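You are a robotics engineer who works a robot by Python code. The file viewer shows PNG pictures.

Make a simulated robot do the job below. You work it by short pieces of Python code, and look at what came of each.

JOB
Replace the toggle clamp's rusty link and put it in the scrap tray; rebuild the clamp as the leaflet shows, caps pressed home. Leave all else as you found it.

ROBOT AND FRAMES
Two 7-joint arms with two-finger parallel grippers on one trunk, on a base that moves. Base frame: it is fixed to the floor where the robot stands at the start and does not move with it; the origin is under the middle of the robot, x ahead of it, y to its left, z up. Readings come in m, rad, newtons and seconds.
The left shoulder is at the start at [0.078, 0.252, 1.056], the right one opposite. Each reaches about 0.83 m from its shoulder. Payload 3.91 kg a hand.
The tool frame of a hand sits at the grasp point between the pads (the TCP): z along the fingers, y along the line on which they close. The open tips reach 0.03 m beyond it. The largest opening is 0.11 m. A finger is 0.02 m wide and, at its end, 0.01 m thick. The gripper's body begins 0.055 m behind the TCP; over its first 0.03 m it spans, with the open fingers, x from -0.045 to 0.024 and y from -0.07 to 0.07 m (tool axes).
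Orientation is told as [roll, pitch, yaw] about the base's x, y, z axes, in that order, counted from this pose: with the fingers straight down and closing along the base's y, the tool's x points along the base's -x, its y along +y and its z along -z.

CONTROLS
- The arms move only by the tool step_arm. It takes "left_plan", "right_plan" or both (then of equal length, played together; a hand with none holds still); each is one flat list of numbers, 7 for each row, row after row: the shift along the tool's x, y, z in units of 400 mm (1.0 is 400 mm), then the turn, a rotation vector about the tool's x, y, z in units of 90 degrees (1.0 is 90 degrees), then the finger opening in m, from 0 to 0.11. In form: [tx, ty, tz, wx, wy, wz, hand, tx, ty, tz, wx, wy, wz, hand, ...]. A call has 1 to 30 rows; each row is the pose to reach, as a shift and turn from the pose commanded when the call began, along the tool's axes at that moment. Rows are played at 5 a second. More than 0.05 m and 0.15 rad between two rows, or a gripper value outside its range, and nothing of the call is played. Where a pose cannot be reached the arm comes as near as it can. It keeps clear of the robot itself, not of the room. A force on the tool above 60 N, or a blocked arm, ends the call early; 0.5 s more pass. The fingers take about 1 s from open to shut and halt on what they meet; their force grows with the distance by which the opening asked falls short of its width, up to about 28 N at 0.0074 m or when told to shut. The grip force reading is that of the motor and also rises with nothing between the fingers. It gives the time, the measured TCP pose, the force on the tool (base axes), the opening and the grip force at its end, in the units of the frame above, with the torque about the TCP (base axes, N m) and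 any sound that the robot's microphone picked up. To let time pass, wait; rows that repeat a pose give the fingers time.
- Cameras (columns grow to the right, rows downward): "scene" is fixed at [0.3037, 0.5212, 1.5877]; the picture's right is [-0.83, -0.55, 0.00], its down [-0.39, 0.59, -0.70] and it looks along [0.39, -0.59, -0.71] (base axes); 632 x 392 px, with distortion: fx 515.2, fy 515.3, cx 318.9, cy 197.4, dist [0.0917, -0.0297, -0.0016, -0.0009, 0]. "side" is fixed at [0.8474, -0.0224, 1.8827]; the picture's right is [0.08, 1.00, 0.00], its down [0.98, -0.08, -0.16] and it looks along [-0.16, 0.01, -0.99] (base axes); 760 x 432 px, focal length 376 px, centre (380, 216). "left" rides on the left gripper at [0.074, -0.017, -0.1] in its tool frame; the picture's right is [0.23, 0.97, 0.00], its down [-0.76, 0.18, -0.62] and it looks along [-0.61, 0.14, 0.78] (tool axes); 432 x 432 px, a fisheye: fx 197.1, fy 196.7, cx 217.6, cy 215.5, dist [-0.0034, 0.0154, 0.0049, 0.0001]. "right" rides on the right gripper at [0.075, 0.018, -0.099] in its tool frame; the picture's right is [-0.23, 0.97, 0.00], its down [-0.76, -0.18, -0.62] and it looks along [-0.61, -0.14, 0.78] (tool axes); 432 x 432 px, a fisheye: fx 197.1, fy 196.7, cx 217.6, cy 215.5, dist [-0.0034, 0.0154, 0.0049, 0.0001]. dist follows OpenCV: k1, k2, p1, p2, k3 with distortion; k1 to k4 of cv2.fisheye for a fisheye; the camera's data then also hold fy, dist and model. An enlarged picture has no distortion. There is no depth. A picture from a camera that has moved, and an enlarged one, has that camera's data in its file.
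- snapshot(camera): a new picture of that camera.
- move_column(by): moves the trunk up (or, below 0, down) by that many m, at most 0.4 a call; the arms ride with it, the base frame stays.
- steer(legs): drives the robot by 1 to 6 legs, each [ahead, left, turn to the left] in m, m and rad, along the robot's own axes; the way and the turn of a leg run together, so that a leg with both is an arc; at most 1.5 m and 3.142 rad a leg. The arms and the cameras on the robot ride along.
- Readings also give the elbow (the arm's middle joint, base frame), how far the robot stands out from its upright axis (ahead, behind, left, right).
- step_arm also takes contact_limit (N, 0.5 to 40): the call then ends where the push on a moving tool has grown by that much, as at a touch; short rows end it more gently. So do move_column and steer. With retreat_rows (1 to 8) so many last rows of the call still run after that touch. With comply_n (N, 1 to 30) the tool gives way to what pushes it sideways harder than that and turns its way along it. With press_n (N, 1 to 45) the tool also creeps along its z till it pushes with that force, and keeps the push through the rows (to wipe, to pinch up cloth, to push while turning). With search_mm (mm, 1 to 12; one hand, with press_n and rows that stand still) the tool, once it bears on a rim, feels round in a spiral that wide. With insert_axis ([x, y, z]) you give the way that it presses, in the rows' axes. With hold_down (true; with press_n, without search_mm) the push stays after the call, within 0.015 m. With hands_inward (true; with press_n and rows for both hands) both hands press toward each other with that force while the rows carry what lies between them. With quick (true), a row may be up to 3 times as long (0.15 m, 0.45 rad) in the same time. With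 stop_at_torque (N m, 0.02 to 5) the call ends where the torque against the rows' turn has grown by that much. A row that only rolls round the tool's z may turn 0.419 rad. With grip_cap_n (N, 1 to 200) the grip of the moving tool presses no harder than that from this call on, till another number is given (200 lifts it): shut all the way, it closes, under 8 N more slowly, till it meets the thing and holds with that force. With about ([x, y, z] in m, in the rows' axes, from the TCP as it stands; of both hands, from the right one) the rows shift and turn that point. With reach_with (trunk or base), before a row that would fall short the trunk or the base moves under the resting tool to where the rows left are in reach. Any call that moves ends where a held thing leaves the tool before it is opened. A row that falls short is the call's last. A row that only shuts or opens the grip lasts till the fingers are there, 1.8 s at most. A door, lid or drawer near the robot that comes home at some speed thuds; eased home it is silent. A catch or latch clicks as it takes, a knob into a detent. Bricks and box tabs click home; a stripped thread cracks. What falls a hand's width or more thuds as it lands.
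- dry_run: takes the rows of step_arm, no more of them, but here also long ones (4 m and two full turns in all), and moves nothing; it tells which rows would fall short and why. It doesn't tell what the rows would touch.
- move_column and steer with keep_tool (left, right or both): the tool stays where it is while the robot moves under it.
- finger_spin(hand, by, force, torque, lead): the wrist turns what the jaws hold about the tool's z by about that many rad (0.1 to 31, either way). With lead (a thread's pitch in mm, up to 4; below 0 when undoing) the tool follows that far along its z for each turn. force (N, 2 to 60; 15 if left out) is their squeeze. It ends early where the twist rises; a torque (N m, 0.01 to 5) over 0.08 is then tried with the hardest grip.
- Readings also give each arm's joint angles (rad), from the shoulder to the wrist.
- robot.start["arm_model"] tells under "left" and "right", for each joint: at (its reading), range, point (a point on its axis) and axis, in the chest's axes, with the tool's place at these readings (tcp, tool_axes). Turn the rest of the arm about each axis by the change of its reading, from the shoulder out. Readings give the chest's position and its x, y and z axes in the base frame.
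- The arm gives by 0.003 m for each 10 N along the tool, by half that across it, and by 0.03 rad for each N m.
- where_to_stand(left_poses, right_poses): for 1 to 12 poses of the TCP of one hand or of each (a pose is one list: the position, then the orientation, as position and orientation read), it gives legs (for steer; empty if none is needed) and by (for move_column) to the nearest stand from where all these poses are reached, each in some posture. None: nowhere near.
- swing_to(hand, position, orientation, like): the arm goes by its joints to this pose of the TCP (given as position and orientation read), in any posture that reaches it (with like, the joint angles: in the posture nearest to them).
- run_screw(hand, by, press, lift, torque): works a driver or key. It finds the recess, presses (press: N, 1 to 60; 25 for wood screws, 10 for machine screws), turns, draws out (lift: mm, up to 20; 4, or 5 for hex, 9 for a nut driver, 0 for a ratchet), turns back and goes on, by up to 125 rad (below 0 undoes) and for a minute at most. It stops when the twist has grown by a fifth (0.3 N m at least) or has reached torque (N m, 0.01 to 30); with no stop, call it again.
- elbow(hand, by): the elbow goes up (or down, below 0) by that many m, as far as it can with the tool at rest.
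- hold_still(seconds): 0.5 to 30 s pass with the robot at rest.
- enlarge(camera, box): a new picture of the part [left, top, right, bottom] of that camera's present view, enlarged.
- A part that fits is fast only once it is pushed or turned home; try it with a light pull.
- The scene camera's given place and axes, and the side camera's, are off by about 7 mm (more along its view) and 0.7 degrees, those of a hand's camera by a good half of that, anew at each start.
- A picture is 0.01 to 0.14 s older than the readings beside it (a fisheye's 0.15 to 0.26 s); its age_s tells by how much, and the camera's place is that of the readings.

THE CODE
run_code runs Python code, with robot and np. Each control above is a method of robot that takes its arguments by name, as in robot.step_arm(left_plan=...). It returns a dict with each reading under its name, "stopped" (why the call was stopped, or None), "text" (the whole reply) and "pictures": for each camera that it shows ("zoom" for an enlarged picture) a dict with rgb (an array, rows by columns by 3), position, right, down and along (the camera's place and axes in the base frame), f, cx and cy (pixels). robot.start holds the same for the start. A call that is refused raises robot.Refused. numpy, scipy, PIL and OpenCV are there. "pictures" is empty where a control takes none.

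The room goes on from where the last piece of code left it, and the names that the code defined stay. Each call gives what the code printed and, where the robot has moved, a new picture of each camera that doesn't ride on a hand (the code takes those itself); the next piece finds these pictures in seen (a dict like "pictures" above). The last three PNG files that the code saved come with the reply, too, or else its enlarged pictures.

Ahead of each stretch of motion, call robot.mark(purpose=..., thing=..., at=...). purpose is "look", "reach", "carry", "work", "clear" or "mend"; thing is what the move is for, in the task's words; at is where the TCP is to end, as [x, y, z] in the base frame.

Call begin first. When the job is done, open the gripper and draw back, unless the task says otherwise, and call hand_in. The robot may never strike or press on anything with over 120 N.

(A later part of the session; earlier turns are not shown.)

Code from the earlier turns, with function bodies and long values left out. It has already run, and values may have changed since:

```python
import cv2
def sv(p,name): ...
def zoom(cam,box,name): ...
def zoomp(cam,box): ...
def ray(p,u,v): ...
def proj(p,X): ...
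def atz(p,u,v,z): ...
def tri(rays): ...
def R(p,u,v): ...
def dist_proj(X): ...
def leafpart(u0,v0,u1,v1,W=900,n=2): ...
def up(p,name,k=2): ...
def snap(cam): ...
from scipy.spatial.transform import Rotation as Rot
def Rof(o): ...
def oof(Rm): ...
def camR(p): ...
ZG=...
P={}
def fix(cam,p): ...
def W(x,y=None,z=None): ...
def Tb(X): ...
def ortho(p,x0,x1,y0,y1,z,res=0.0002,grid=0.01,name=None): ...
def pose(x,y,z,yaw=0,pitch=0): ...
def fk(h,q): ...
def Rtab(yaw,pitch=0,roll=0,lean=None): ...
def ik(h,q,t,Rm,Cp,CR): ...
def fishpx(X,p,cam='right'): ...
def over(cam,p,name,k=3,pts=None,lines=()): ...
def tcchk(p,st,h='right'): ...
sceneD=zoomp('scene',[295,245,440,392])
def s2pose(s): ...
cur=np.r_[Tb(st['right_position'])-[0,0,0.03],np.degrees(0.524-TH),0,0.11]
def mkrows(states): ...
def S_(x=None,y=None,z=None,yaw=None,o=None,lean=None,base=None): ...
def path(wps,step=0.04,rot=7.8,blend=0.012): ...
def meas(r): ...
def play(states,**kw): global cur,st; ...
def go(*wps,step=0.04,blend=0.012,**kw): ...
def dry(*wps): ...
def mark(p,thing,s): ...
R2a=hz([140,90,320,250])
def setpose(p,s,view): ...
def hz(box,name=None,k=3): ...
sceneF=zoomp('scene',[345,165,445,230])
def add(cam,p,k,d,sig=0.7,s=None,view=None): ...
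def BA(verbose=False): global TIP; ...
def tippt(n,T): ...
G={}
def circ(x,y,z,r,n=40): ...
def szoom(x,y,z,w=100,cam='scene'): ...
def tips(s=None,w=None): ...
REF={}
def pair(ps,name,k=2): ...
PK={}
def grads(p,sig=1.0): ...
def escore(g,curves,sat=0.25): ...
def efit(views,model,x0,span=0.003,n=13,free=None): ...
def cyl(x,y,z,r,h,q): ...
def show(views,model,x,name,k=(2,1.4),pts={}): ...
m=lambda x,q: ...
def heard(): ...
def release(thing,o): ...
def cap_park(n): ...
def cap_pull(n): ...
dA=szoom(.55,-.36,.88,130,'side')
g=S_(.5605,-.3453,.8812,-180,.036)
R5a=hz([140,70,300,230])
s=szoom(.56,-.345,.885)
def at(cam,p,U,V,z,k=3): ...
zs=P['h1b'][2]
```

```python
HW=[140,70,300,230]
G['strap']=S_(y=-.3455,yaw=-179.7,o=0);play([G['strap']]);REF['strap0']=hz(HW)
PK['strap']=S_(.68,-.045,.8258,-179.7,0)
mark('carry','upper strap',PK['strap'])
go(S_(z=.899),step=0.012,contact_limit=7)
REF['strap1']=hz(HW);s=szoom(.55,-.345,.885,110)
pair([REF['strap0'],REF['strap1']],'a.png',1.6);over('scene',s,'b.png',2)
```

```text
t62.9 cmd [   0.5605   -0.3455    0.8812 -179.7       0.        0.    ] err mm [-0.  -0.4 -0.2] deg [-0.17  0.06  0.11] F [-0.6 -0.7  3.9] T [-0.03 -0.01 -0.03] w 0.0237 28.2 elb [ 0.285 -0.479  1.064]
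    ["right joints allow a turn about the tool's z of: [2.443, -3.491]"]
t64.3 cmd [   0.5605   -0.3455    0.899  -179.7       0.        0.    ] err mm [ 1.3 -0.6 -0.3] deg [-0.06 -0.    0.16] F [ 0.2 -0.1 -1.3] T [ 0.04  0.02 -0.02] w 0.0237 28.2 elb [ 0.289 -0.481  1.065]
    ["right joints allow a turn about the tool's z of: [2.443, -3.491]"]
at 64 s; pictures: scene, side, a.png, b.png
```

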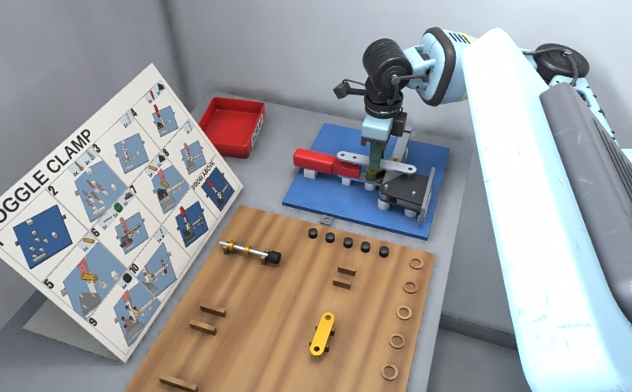

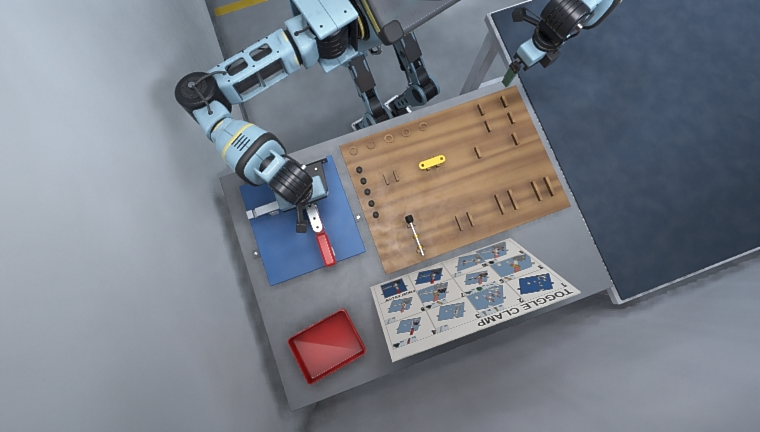

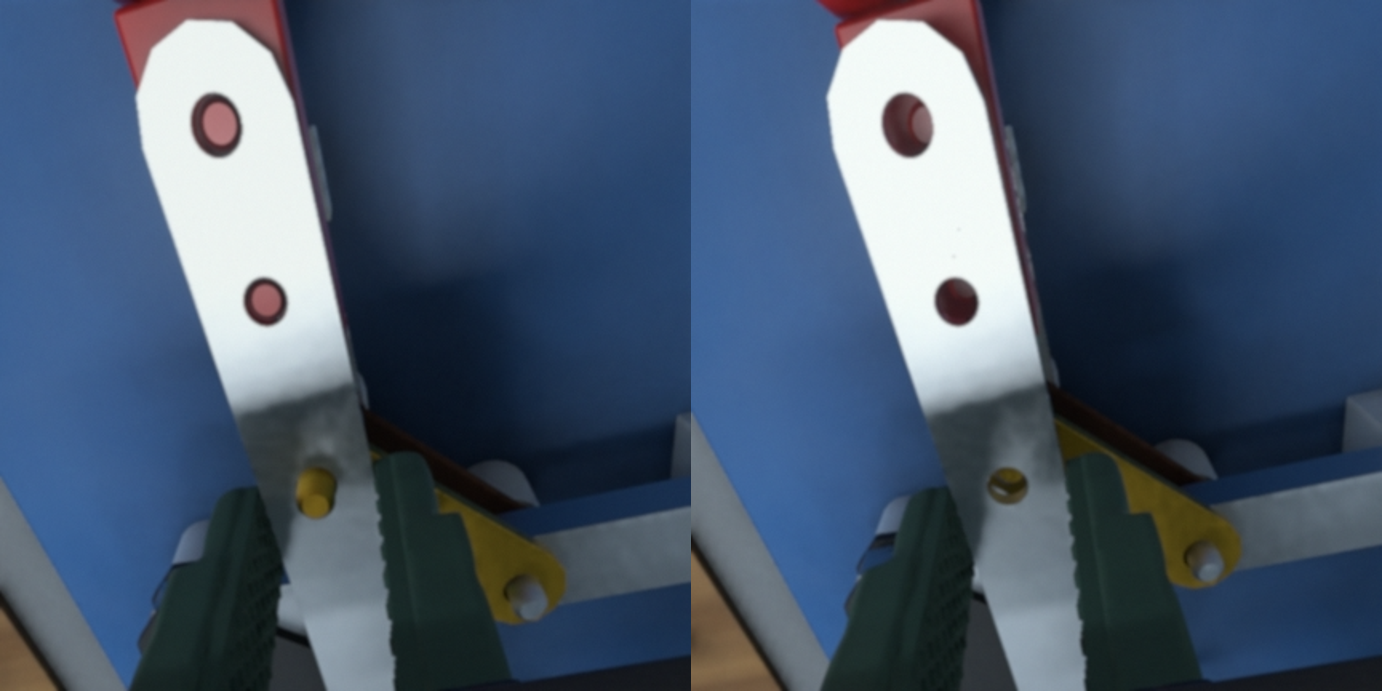

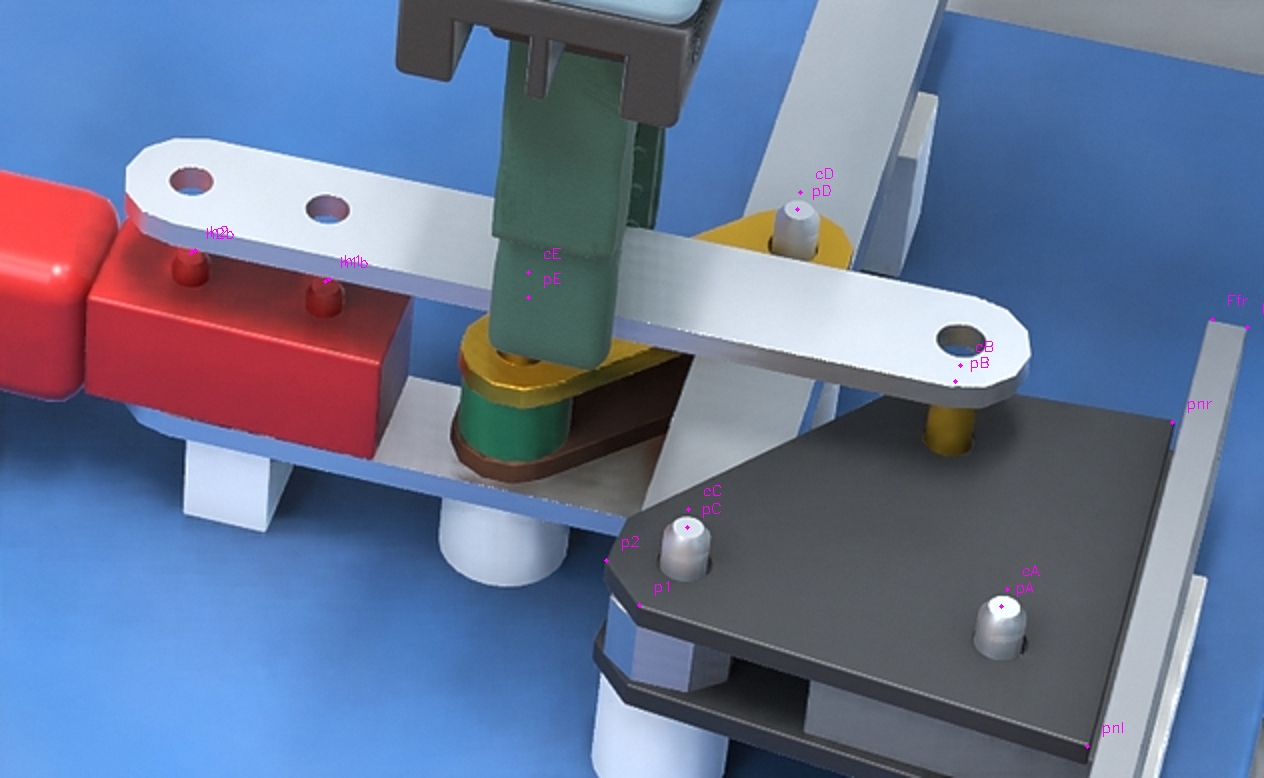

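```python
def park(n,thing,zt=.92,zp=.895):
    p=PK[n];mark('carry',thing,p)
    go(S_(z=zt),S_(z=zp,base=p),S_(z=p[2]+.006,base=p),blend=0.008)
    play([S_(z=p[2]+.0028),S_(z=p[2]+.0008),p],contact_limit=10);REF[n+'P']=hz(HW)
park('strap','upper strap')
sP=szoom(.50,-.33,.88,100)
over('scene',szoom(.68,-.045,.83,130),'a.png',1)
print([at('scene',sceneF,*uv,.8807,2) for uv in [(946,472),(1037,132),(478,322),(443,279),(463,233)]])
print([at('right',R2a,*uv,.8807) for uv in [(196,793),(305,708),(362,218),(364,455)]])
print([at('scene',s,*uv,.8807,2) for uv in [(1173,423),(1020,395),(882,399),(624,518),(950,441),(686,564),(1001,641)]])
over('scene',sP,'b.png',2)
```

```text
t67.7 cmd [   0.68     -0.045     0.8318 -179.7       0.        0.    ] err mm [-0.6  0.6 -0.7] deg [-0.06 -0.    0.16] F [-0.2  0.6 -1.3] T [-0.01 -0.02 -0.02] w 0.0237 28.2 elb [ 0.512 -0.301  1.029]
    ["right joints allow a turn about the tool's z of: [1.92, -4.014]"]
t68.5 cmd [   0.68     -0.045     0.8258 -179.7       0.        0.    ] err mm [-0.1 -0.7 -1. ] deg [-0.11 -0.    0.16] F [ 0.2  0.5 -1.6] T [ 0.01 -0.01  0.  ] w 0.0237 28.1 elb [ 0.51  -0.3    1.026]
    ["right joints allow a turn about the tool's z of: [1.92, -4.014]"]
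[array([ 0.455 , -0.2802,  0.8807]), array([ 0.4553, -0.3634,  0.8807]), array([ 0.5332, -0.2893,  0.8807]), array([ 0.541 , -0.2971,  0.8807]), array([ 0.5405, -0.3088,  0.8807])]
[array([ 0.4549, -0.3638,  0.8807]), array([ 0.4842, -0.362 ,  0.8807]), array([ 0.5398, -0.3099,  0.8807]), array([ 0.5204, -0.3343,  0.8807])]
[array([ 0.4553, -0.3632,  0.8807]), array([ 0.4821, -0.3617,  0.8807]), array([ 0.5049, -0.3529,  0.8807]), array([ 0.5407, -0.3088,  0.8807]), array([ 0.4914, -0.3461,  0.8807]), array([ 0.528 , -0.3012,  0.8807]), array([ 0.4732, -0.3001,  0.8807])]
at 69 s; pictures: scene, side, a.png, b.png
```

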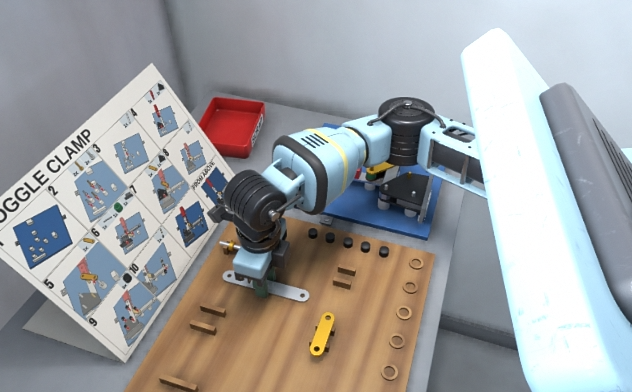

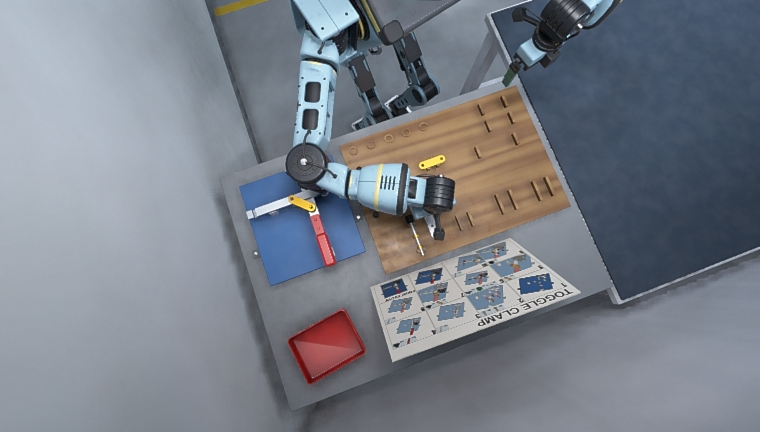

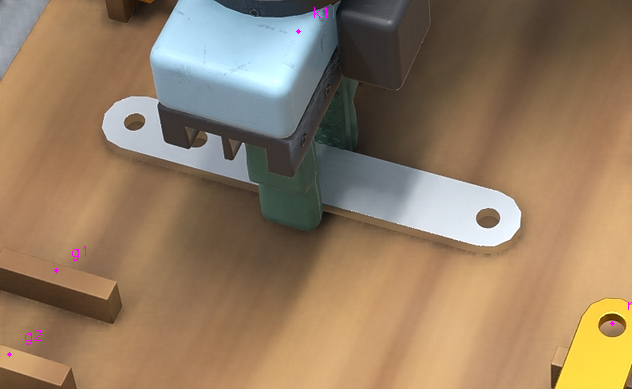

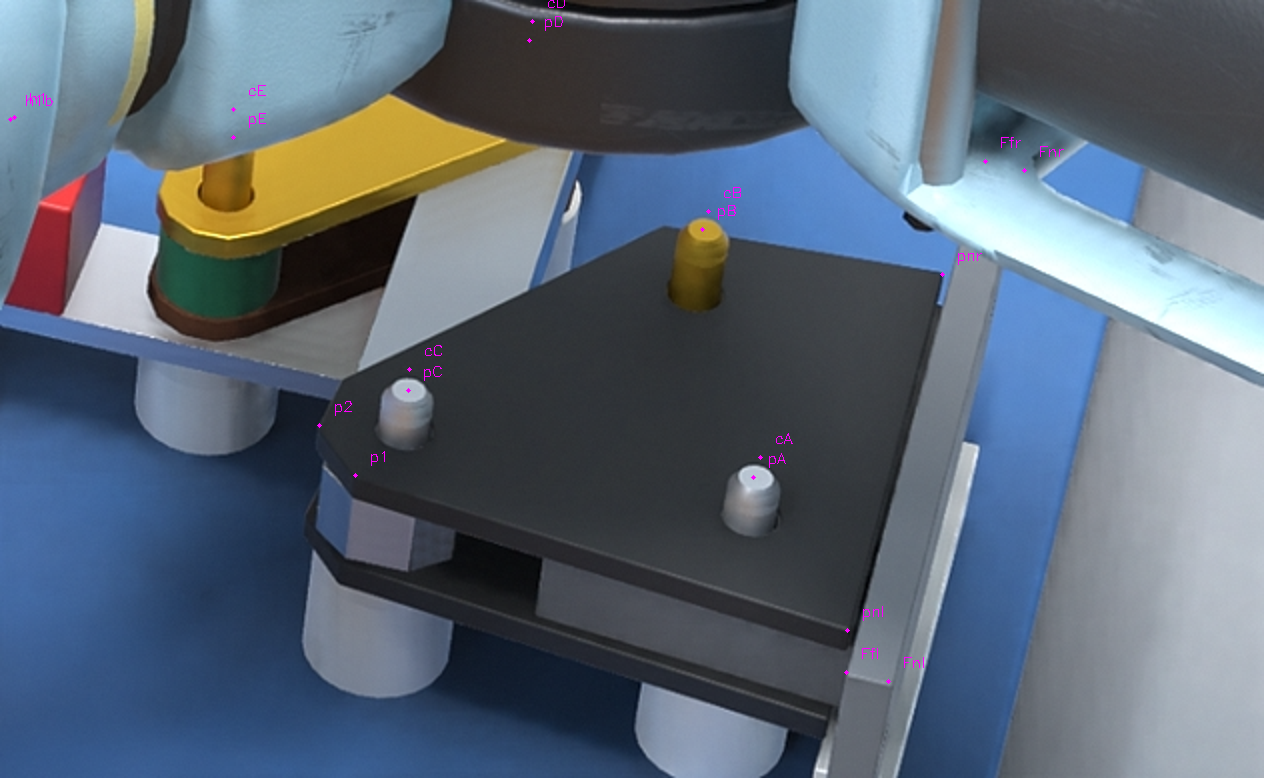

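```python
PL=np.array([at('scene',sP,*uv,.8807,2) for uv in [(847,631),(942,273),(665,226),(344,378),(319,427),(354,476)]]);print(PL)
M=cv2.moments((PL[:,:2]*1000).astype(np.float32));com=np.array([M['m10'],M['m01']])/M['m00']/1000;print(com)
PK['strap'][2]=.8251;play([PK['strap']]);release('upper strap',.036);REF['strapR']=hz(HW)
yl=np.interp(com[0],[PL[0,0],PL[5,0]],[PL[0,1],PL[5,1]]);yr=np.interp(com[0],[PL[1,0],PL[2,0]],[PL[1,1],PL[2,1]]);print(yl,yr)
g=S_(com[0]+.006,(yl+yr)/2+.0002,.8757,-181.5,.09)
mark('reach','upper side plate',g)
go(S_(z=.90,o=.045),S_(z=.92,base=g),S_(z=.882,base=g),blend=0.008)
play([S_(z=.878),g],contact_limit=8)
def poly(V,z=None,closed=True,ds=0.002):
    V=np.array(V);out=[]
    for i in range(len(V) if closed else len(V)-1):
        a,b=V[i],V[(i+1)%len(V)];out.append(W(np.linspace(a,b,max(3,int(np.linalg.norm(b-a)/ds)))))
    return out
def xf(curves,x,c):
    # shift x[0],x[1], turn x[2]/0.05 rad about table point c, optional dz
    Rz=Rot.from_euler('z',x[2]/0.05 if len(x)>2 else 0).as_matrix();C=W(c[0],c[1],0)
    return [(L-C)@Rz.T+C+W(x[0],x[1],x[3] if len(x)>3 else 0) for L in curves]
HP=[120,90,320,240];h=hz(HP);mpl=lambda x,q:xf(poly(PL),x,com)
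x=efit([('right',h)],mpl,[0,0,0]);print(x*1e3,np.degrees(x[2]/.05))
show([('right',h),('scene',szoom(.50,-.32,.88,100))],mpl,x,'a.png',pts=tips())
```

```text
[[ 0.4549 -0.2802  0.8807]
 [ 0.4554 -0.3637  0.8807]
 [ 0.4995 -0.3604  0.8807]
 [ 0.54   -0.3094  0.8807]
 [ 0.5411 -0.2974  0.8807]
 [ 0.5333 -0.2886  0.8807]]
[ 0.4906 -0.3191]
t68.9 cmd [   0.68     -0.045     0.8251 -179.7       0.        0.    ] err mm [-0.1 -0.7 -0.3] deg [-0.06 -0.    0.16] F [ 0.2 -0.1  2.1] T [-0.09  0.01 -0.02] w 0.0237 28.0 elb [ 0.51  -0.303  1.025]
    ["right joints allow a turn about the tool's z of: [1.92, -4.014]"]
t69.5 cmd [   0.68     -0.045     0.8251 -179.7       0.        0.036 ] err mm [-0.2 -0.7 -0.3] deg [-0.06 -0.    0.16] F [0.  0.4 2. ] T [ 0.    0.05 -0.02] w 0.0355 0.0 elb [ 0.51  -0.303  1.025]
    ["right joints allow a turn about the tool's z of: [1.92, -4.014]"]
-0.28400144755503504 -0.36103922484137974
t72.7 cmd [   0.4966   -0.3223    0.882  -181.5       0.        0.09  ] err mm [ 0.  -0.5  0. ] deg [0.  0.  0.3] F [0.1 0.2 0. ] T [-0.01  0.01  0.01] w 0.0893 0.2 elb [ 0.237 -0.486  1.068]
    ["right joints allow a turn about the tool's z of: [2.269, -3.665]"]
t73.5 cmd [   0.4966   -0.3223    0.8757 -181.5       0.        0.09  ] err mm [0.6 0.8 0.6] deg [-0.11  0.    0.24] F [ 0.4  0.1 -0.1] T [ 0.02 -0.01 -0.01] w 0.0893 0.1 elb [ 0.237 -0.488  1.066]
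    ["right joints allow a turn about the tool's z of: [2.269, -3.665]"]
[ 0.902  -0.0526 -0.352 ] -0.40341554348404757
at 74 s; pictures: scene, side, a.png
```

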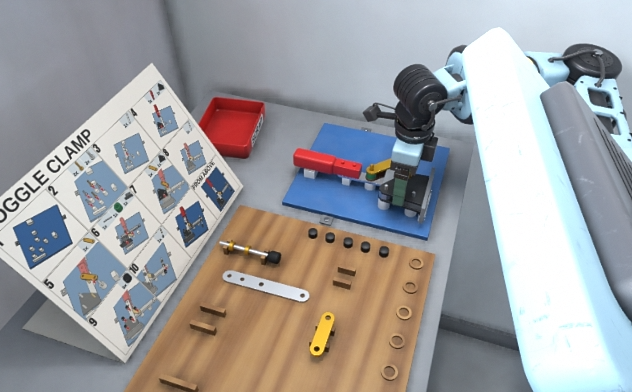

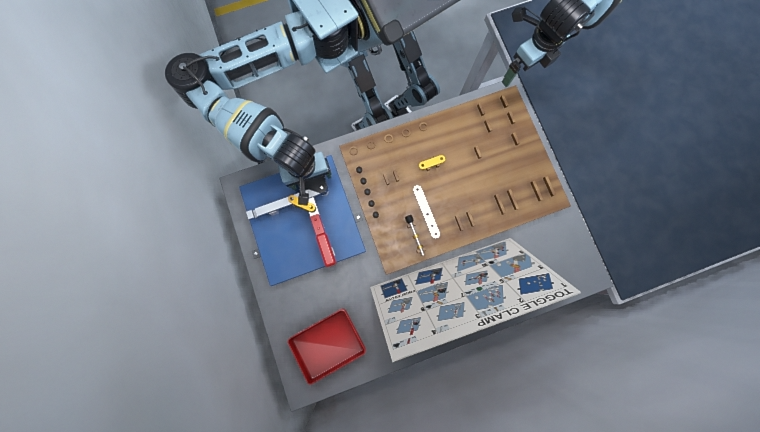

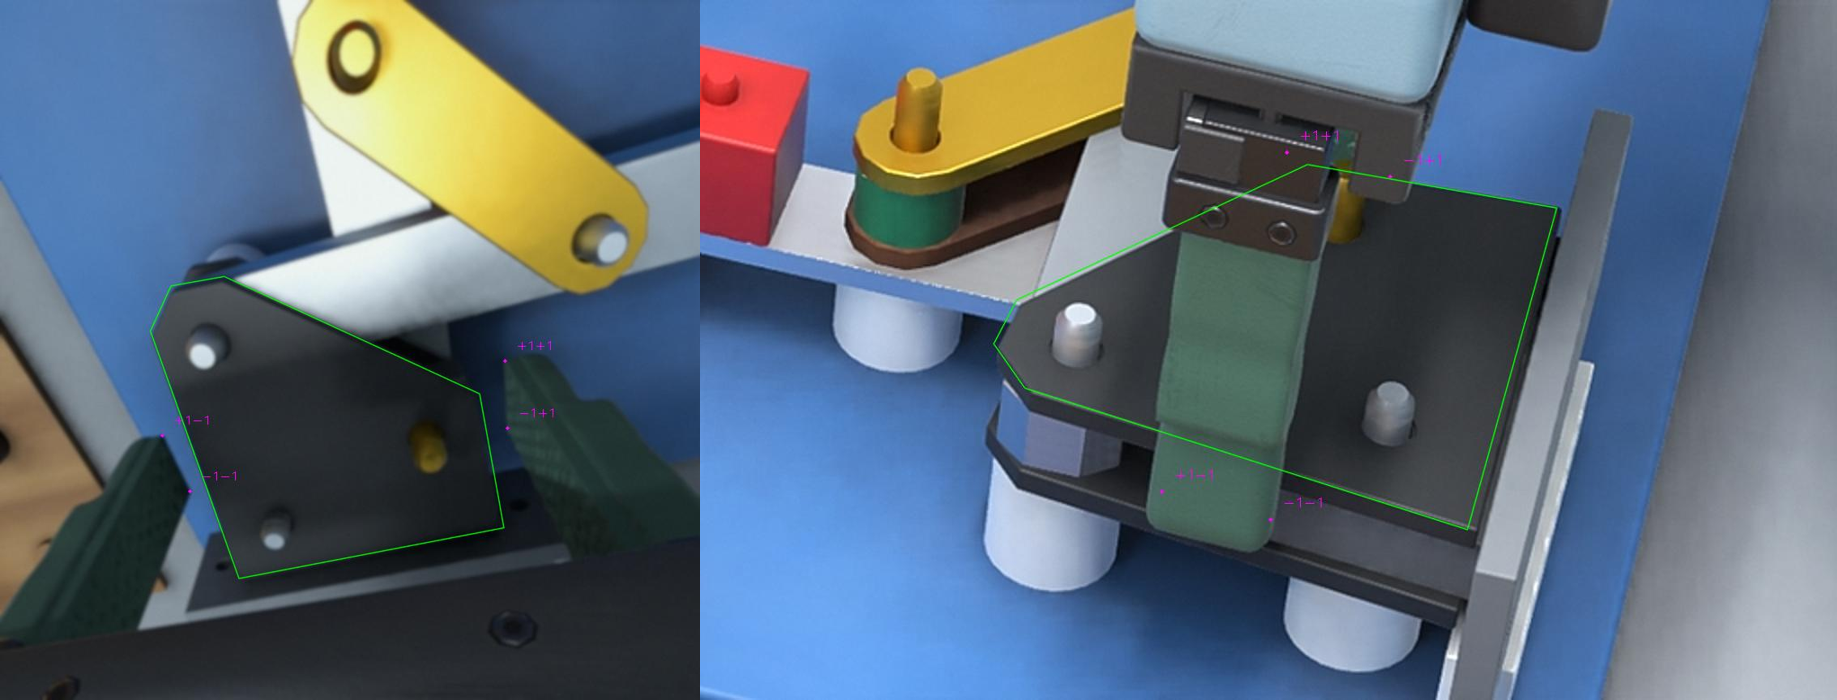

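```python
G['plate']=S_(x=.498,z=.8762,o=0);play([G['plate']]);REF['plate0']=hz(HP)
PK['plate']=S_(.645,.05,.8257,-181.5,0)
mark('carry','upper side plate',PK['plate'])
go(S_(z=.899),step=0.012,contact_limit=7)
REF['plate1']=hz(HP);s=szoom(.51,-.33,.885,100)
pair([REF['plate0'],REF['plate1']],'a.png',1.8);over('scene',s,'b.png',2)
```

```text
t74.5 cmd [   0.498    -0.3223    0.8762 -181.5       0.        0.    ] err mm [ 0.1 -0.   0.7] deg [0.  0.  0.3] F [-0.5 -0.2 -1.5] T [-0.03  0.01  0.01] w 0.0775 27.6 elb [ 0.237 -0.488  1.066]
    ["right joints allow a turn about the tool's z of: [2.269, -3.665]"]
t75.9 cmd [   0.498    -0.3223    0.899  -181.5       0.        0.    ] err mm [ 0.1  0.3 -0.1] deg [-0.   -0.11  0.24] F [-0.1  0.5 -2.4] T [-0.01 -0.04  0.02] w 0.0775 27.8 elb [ 0.243 -0.489  1.067]
    ["right joints allow a turn about the tool's z of: [2.269, -3.665]"]
at 76 s; pictures: scene, side, a.png, b.png
```

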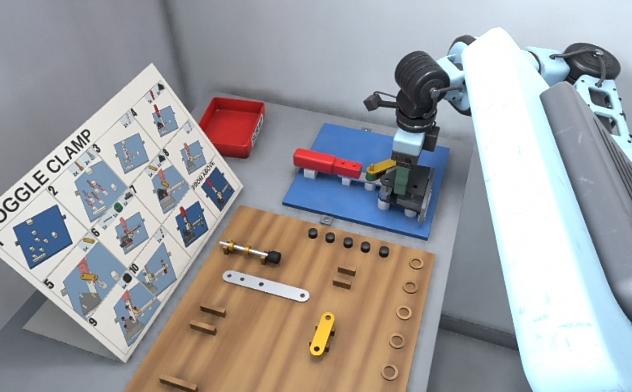

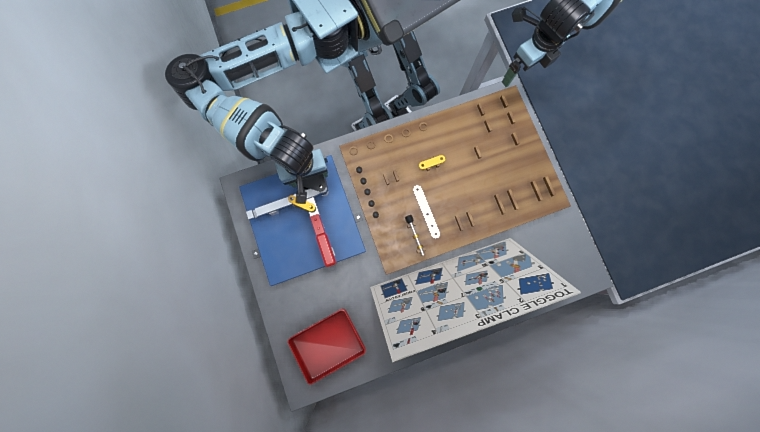

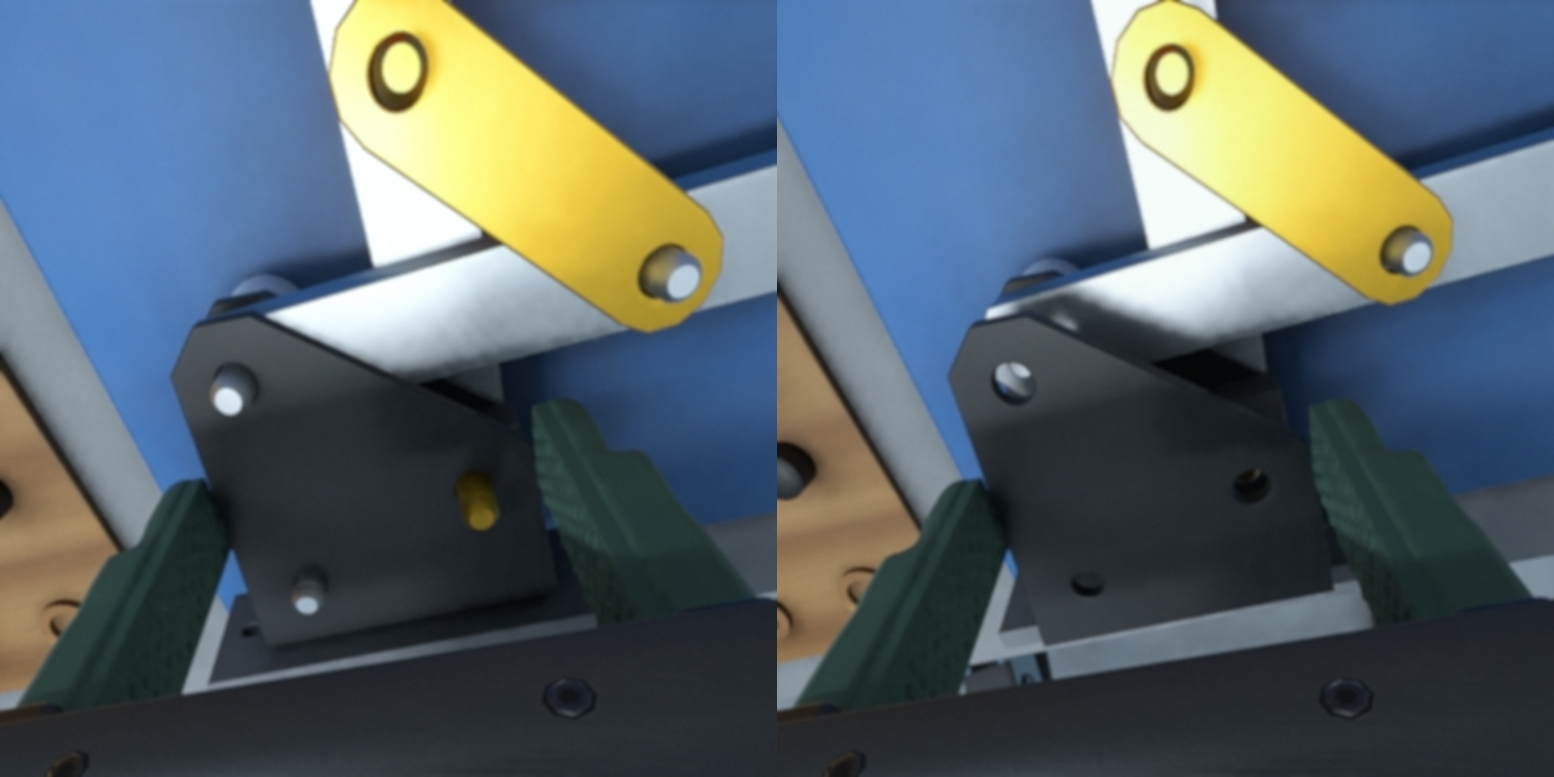

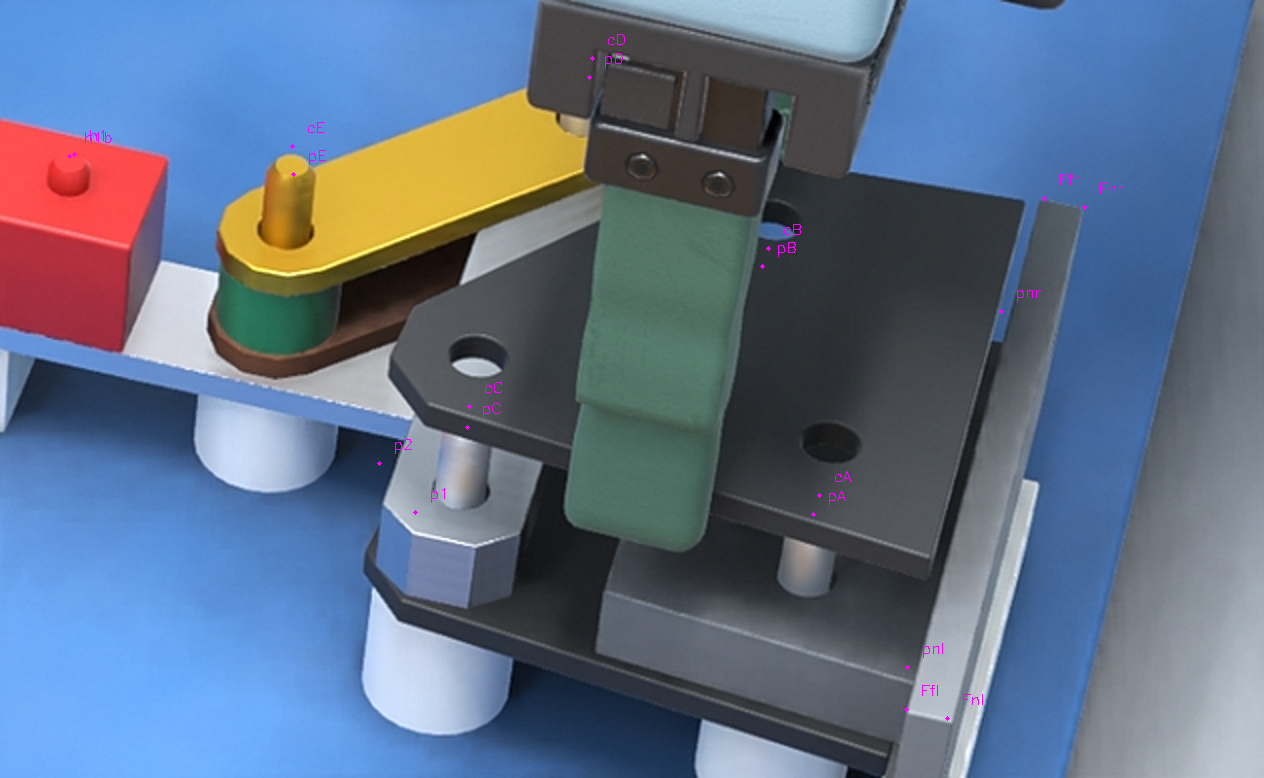

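```python
park('plate','upper side plate');release('upper side plate',.09);REF['plateR']=hz(HP)
def linkm(a,b,z,r=.012,rh=.0046,holes=(0,1),mid=True):
    a=np.array(a[:2]);b=np.array(b[:2]);d=(b-a)/np.linalg.norm(b-a);n=np.array([-d[1],d[0]]);t=np.arctan2(d[1],d[0]);out=[]
    for sg in(1,-1):
        segs=[(0,1)] if mid else [(0,.25),(.75,1)]
        for u0,u1 in segs:out+=poly([[*(a+(b-a)*u0+sg*r*n),z],[*(a+(b-a)*u1+sg*r*n),z]],closed=False)
    for i,(c,t0) in enumerate(((a,t+np.pi),(b,t))):
        an=t0+np.linspace(-np.pi/2,np.pi/2,20);out.append(W(np.stack([c[0]+r*np.cos(an),c[1]+r*np.sin(an),0*an+z],1)))
        if i in holes:out.append(circ(*c,z,rh))
    return out
pD=np.array([.5287,-.388]);pE=np.array([.5686,-.3458]);LC=(pD+pE)/2
ml=lambda x,q:xf(linkm(pD,pE,.8807),x,LC)
x=efit([('right',REF['plate1'])],ml,[0,0,0]);ang=np.degrees(np.arctan2(*(pE-pD)[::-1])+x[2]/.05);print(x*1e3,ang)
g=S_(*(LC+x[:2]),.8765,ang-180,.035)
mark('reach','upper link',g)
go(S_(z=.895),S_(z=.92,base=g),S_(z=.882,base=g),blend=0.008)
play([S_(z=.8785),g],contact_limit=8)
h=hz(HW);ml=lambda x,q:xf(linkm(pD,pE,.8807,holes=()),x,LC)
x=efit([('right',h)],ml,[0,0,0]);ang=np.degrees(np.arctan2(*(pE-pD)[::-1])+x[2]/.05);print(LC+x[:2],ang-180)
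show([('right',h),('scene',szoom(*LC,.88,100))],ml,x,'a.png',pts=tips())
```

```text
t79.3 cmd [   0.645     0.05      0.8317 -181.5       0.        0.    ] err mm [1.6 0.4 0.3] deg [-0.   -0.11  0.3 ] F [-0.3  0.6 -1.3] T [ 0.03 -0.07 -0.04] w 0.0775 28.1 elb [ 0.532 -0.236  1.027]
    ["right joints allow a turn about the tool's z of: [1.571, -4.189]"]
t80.2 cmd [   0.645     0.05      0.8257 -181.5       0.        0.    ] err mm [ 0.1 -0.2 -0.4] deg [0.  0.  0.3] F [-2.5 -0.7 -1.2] T [0.02 0.   0.02] w 0.0775 28.0 elb [ 0.532 -0.237  1.025]
    ["right joints allow a turn about the tool's z of: [1.571, -4.189]"]
t80.8 cmd [   0.645     0.05      0.8257 -181.5       0.        0.09  ] err mm [ 0.3 -0.1 -0.3] deg [-0.06  0.    0.07] F [ 0.   0.1 -0.7] T [0. 0. 0.] w 0.0901 0.0 elb [ 0.532 -0.237  1.025]
    ["right joints allow a turn about the tool's z of: [1.571, -4.189]"]
[ 0.106   0.3435 -0.0498] 46.547689987315216
t84.5 cmd [   0.5488   -0.3666    0.882  -133.4523    0.        0.035 ] err mm [-0.5 -0.3  0.1] deg [ 0.33 -0.07  0.04] F [-0.8 -0.5 -0.7] T [0.05 0.03 0.02] w 0.0352 0.0 elb [ 0.269 -0.484  1.067]
    ["right joints allow a turn about the tool's z of: [3.316, -2.618]"]
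t85.2 cmd [   0.5488   -0.3666    0.8765 -133.4523    0.        0.035 ] err mm [ 0.   0.4 -0.3] deg [ 0.41 -0.15  0.04] F [-0.3  0.2 -0.2] T [0.01 0.04 0.03] w 0.0352 0.1 elb [ 0.266 -0.485  1.068]
    ["right joints allow a turn about the tool's z of: [3.316, -2.618]"]
[ 0.5519 -0.3656] -133.77119108101272
at 85 s; pictures: scene, side, a.png
```

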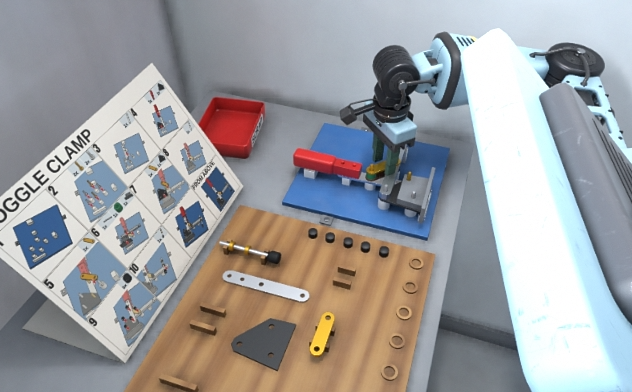

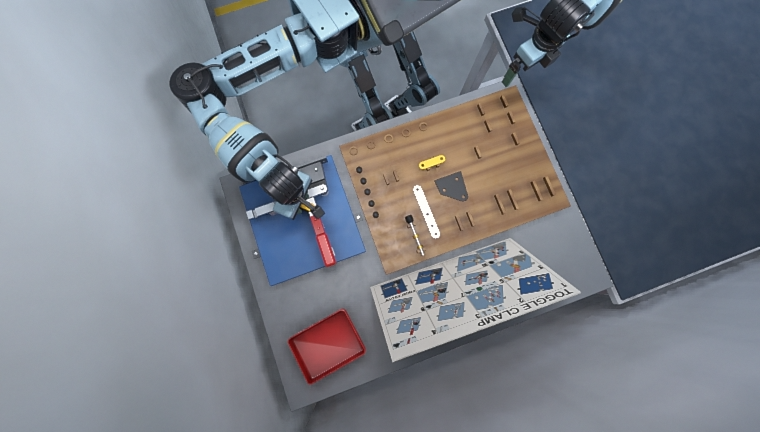

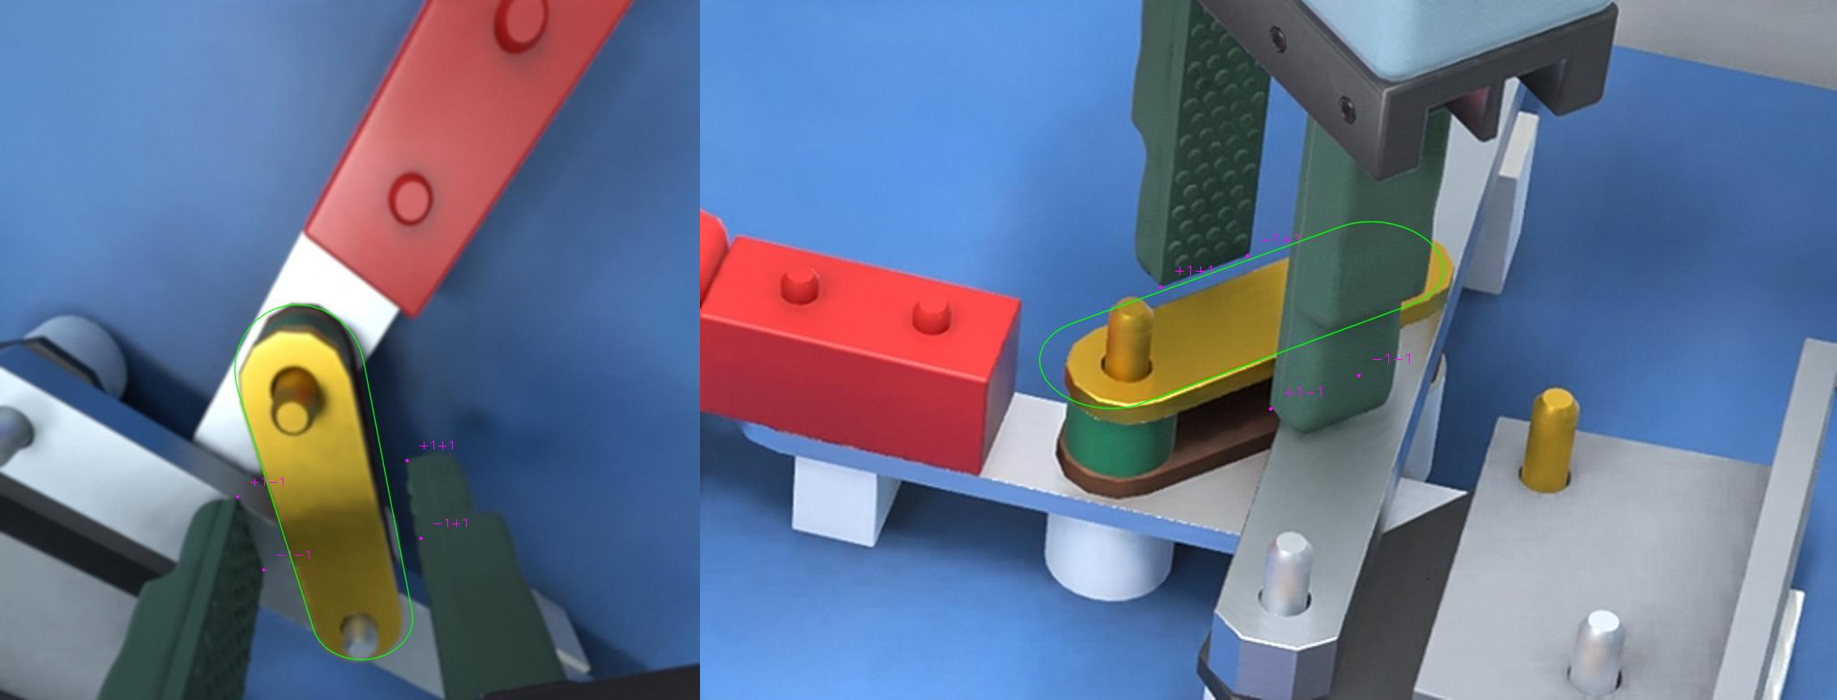

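```python
ml=lambda x,q:xf(linkm(pD,pE,.8807,r=.0109,holes=()),x,LC)
x=efit([('right',h)],ml,[0,0,0],span=.0012);ang=np.degrees(np.arctan2(*(pE-pD)[::-1])+x[2]/.05);print(LC+x[:2],ang-180,cur)
show([('right',h)],ml,x,'a.png',pts=tips())
print([at('scene',sceneD,*uv,.842,2) for uv in [(523,121),(497,192)]])
fb=zoomp('side',[360,145,470,205]);over('side',fb,'b.png',1)
```

```text
[ 0.5495 -0.3662] -133.53551746764202 [   0.5488   -0.3666    0.8765 -133.4523    0.        0.035 ]
[array([ 0.5528, -0.1213,  0.842 ]), array([ 0.5527, -0.091 ,  0.842 ])]
at 85 s; pictures: a.png, b.png
```

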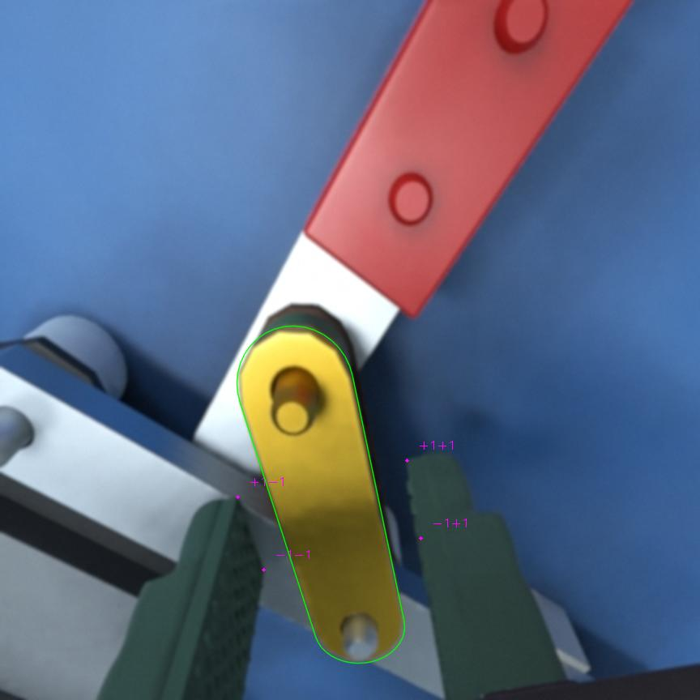

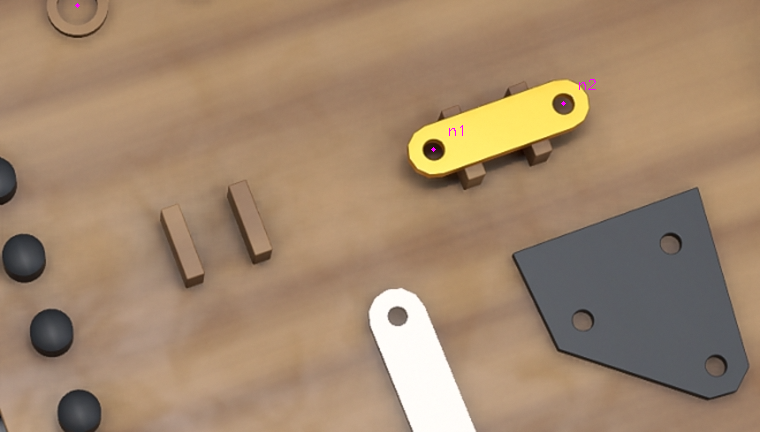

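```python
G['link']=S_(*(LC+x[:2]),yaw=ang-180,o=0);play([G['link']]);REF['link0']=hz(HW)
PK['link']=S_(.553,-.1055,.8425,-90,0)
mark('carry','upper link',PK['link'])
go(S_(z=.899),step=0.012,contact_limit=6)
REF['link1']=hz(HW);s=szoom(*LC,.88,100)
pair([REF['link0'],REF['link1']],'a.png',1.4);over('scene',s,'b.png',2)
```

```text
t85.7 cmd [   0.5495   -0.3662    0.8765 -133.5355    0.        0.    ] err mm [-0.3  1.3 -0.5] deg [ 0.41 -0.15  0.12] F [-0.6  0.4  1.1] T [ 0.01 -0.04  0.02] w 0.0214 27.9 elb [ 0.263 -0.486  1.066]
    ["right joints allow a turn about the tool's z of: [3.316, -2.618]"]
t87.1 cmd [   0.5495   -0.3662    0.899  -133.5355    0.        0.    ] err mm [ 0.2 -0.2 -0.3] deg [ 0.33 -0.23  0.12] F [-0.1  0.3  0.4] T [-0.03  0.01 -0.02] w 0.0214 27.8 elb [ 0.267 -0.485  1.069]
    ["right joints allow a turn about the tool's z of: [3.316, -2.618]"]
at 87 s; pictures: scene, side, a.png, b.png
```

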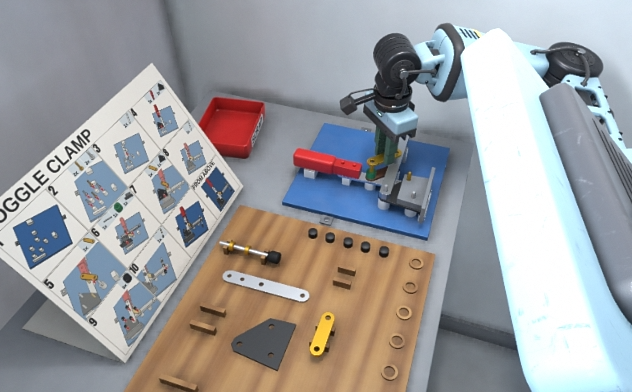

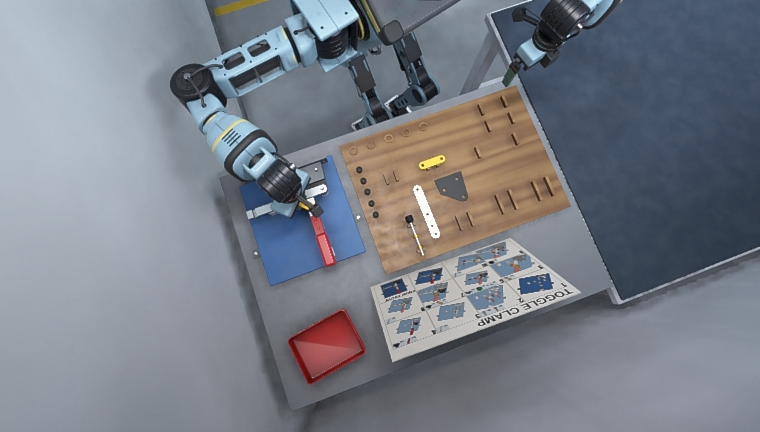

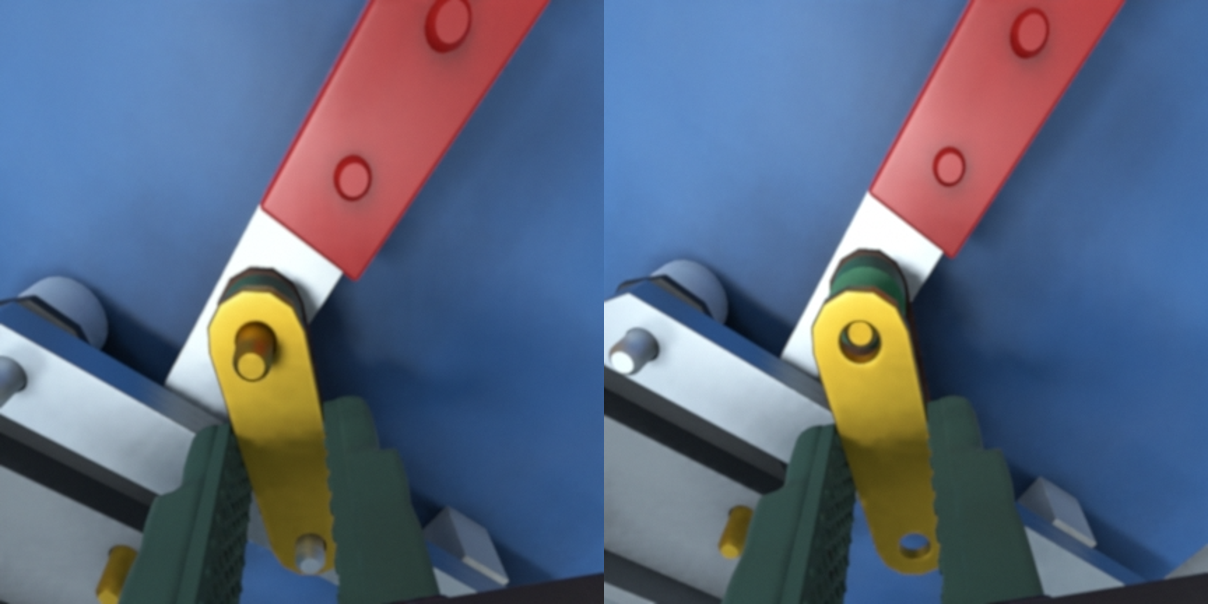

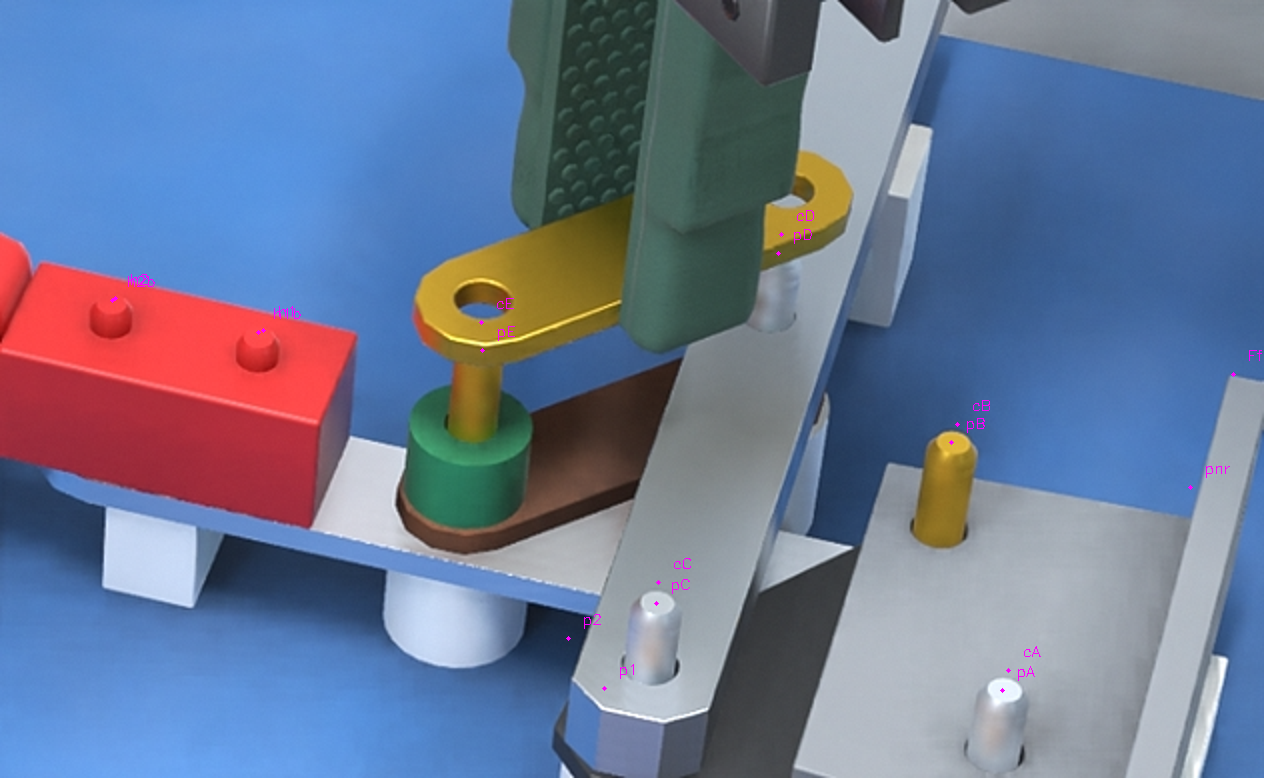

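```python
park('link','upper link',zp=.90);release('upper link',.035);REF['linkR']=hz(HW)
NL0=hz([130,20,290,170])
g=S_(.5288,-.402,.8657,-90,.035)
mark('reach','clamp arm',g)
go(S_(z=.905),S_(z=.92,base=g),g,blend=0.008)
HA=[130,40,310,230];h=hz(HA)
def armm(z=.8757):
    return poly([[.5395,-.297,z],[.5395,-.385,z]],closed=False)+poly([[.5175,-.297,z],[.5175,-.385,z]],closed=False)+poly([[.5395,-.297,z],[.533,-.2905,z],[.524,-.2905,z],[.5175,-.297,z]],closed=False,ds=.001)
ma=lambda x,q:xf(armm(),x,(.5285,-.402))
x=efit([('right',h)],ma,[0,0,0],span=.0012);print(x*1e3,np.degrees(x[2]/.05))
over('right',h,'a.png',3,pts={**P,**tips()},lines=ma(x,0))
s=szoom(.53,-.36,.875,110);over('scene',s,'b.png',2,pts=tips(),lines=ma(x,0))
```

```text
t89.6 cmd [  0.553   -0.1055   0.8485 -90.       0.       0.    ] err mm [0.6 0.2 1.3] deg [ 0.    0.   -0.04] F [-0.5 -0.5 -0.4] T [-0.04 -0.01 -0.02] w 0.0214 28.6 elb [ 0.443 -0.394  1.037]
    ["right joints allow a turn about the tool's z of: [3.142, -2.618]"]
t90.6 cmd [  0.553   -0.1055   0.8425 -90.       0.       0.    ] err mm [ 0.4 -0.3 -0.1] deg [ 0.11 -0.   -0.04] F [ 0.1 -0.   0.7] T [-0.04  0.   -0.02] w 0.0214 28.0 elb [ 0.446 -0.392  1.034]
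    ["right joints allow a turn about the tool's z of: [3.142, -2.618]"]
t91.2 cmd [  0.553   -0.1055   0.8425 -90.       0.       0.035 ] err mm [ 0.4 -0.3 -0.1] deg [ 0.11 -0.   -0.04] F [ 0.7  0.5 -0.3] T [-0.    0.02  0.01] w 0.0347 0.1 elb [ 0.446 -0.392  1.034]
    ["right joints allow a turn about the tool's z of: [3.142, -2.618]"]
t94.2 cmd [  0.5288  -0.402    0.8657 -90.       0.       0.035 ] err mm [-0.2 -0.5 -0.8] deg [ 0.11 -0.   -0.04] F [ 0.4 -0.1  0.2] T [0.   0.   0.02] w 0.0347 0.1 elb [ 0.23  -0.49   1.069]
    ["right joints allow a turn about the tool's z of: [4.189, -1.745]"]
[ 0.7749 -0.1742  0.3048] 0.3492706280523023
at 94 s; pictures: scene, side, a.png, b.png
```

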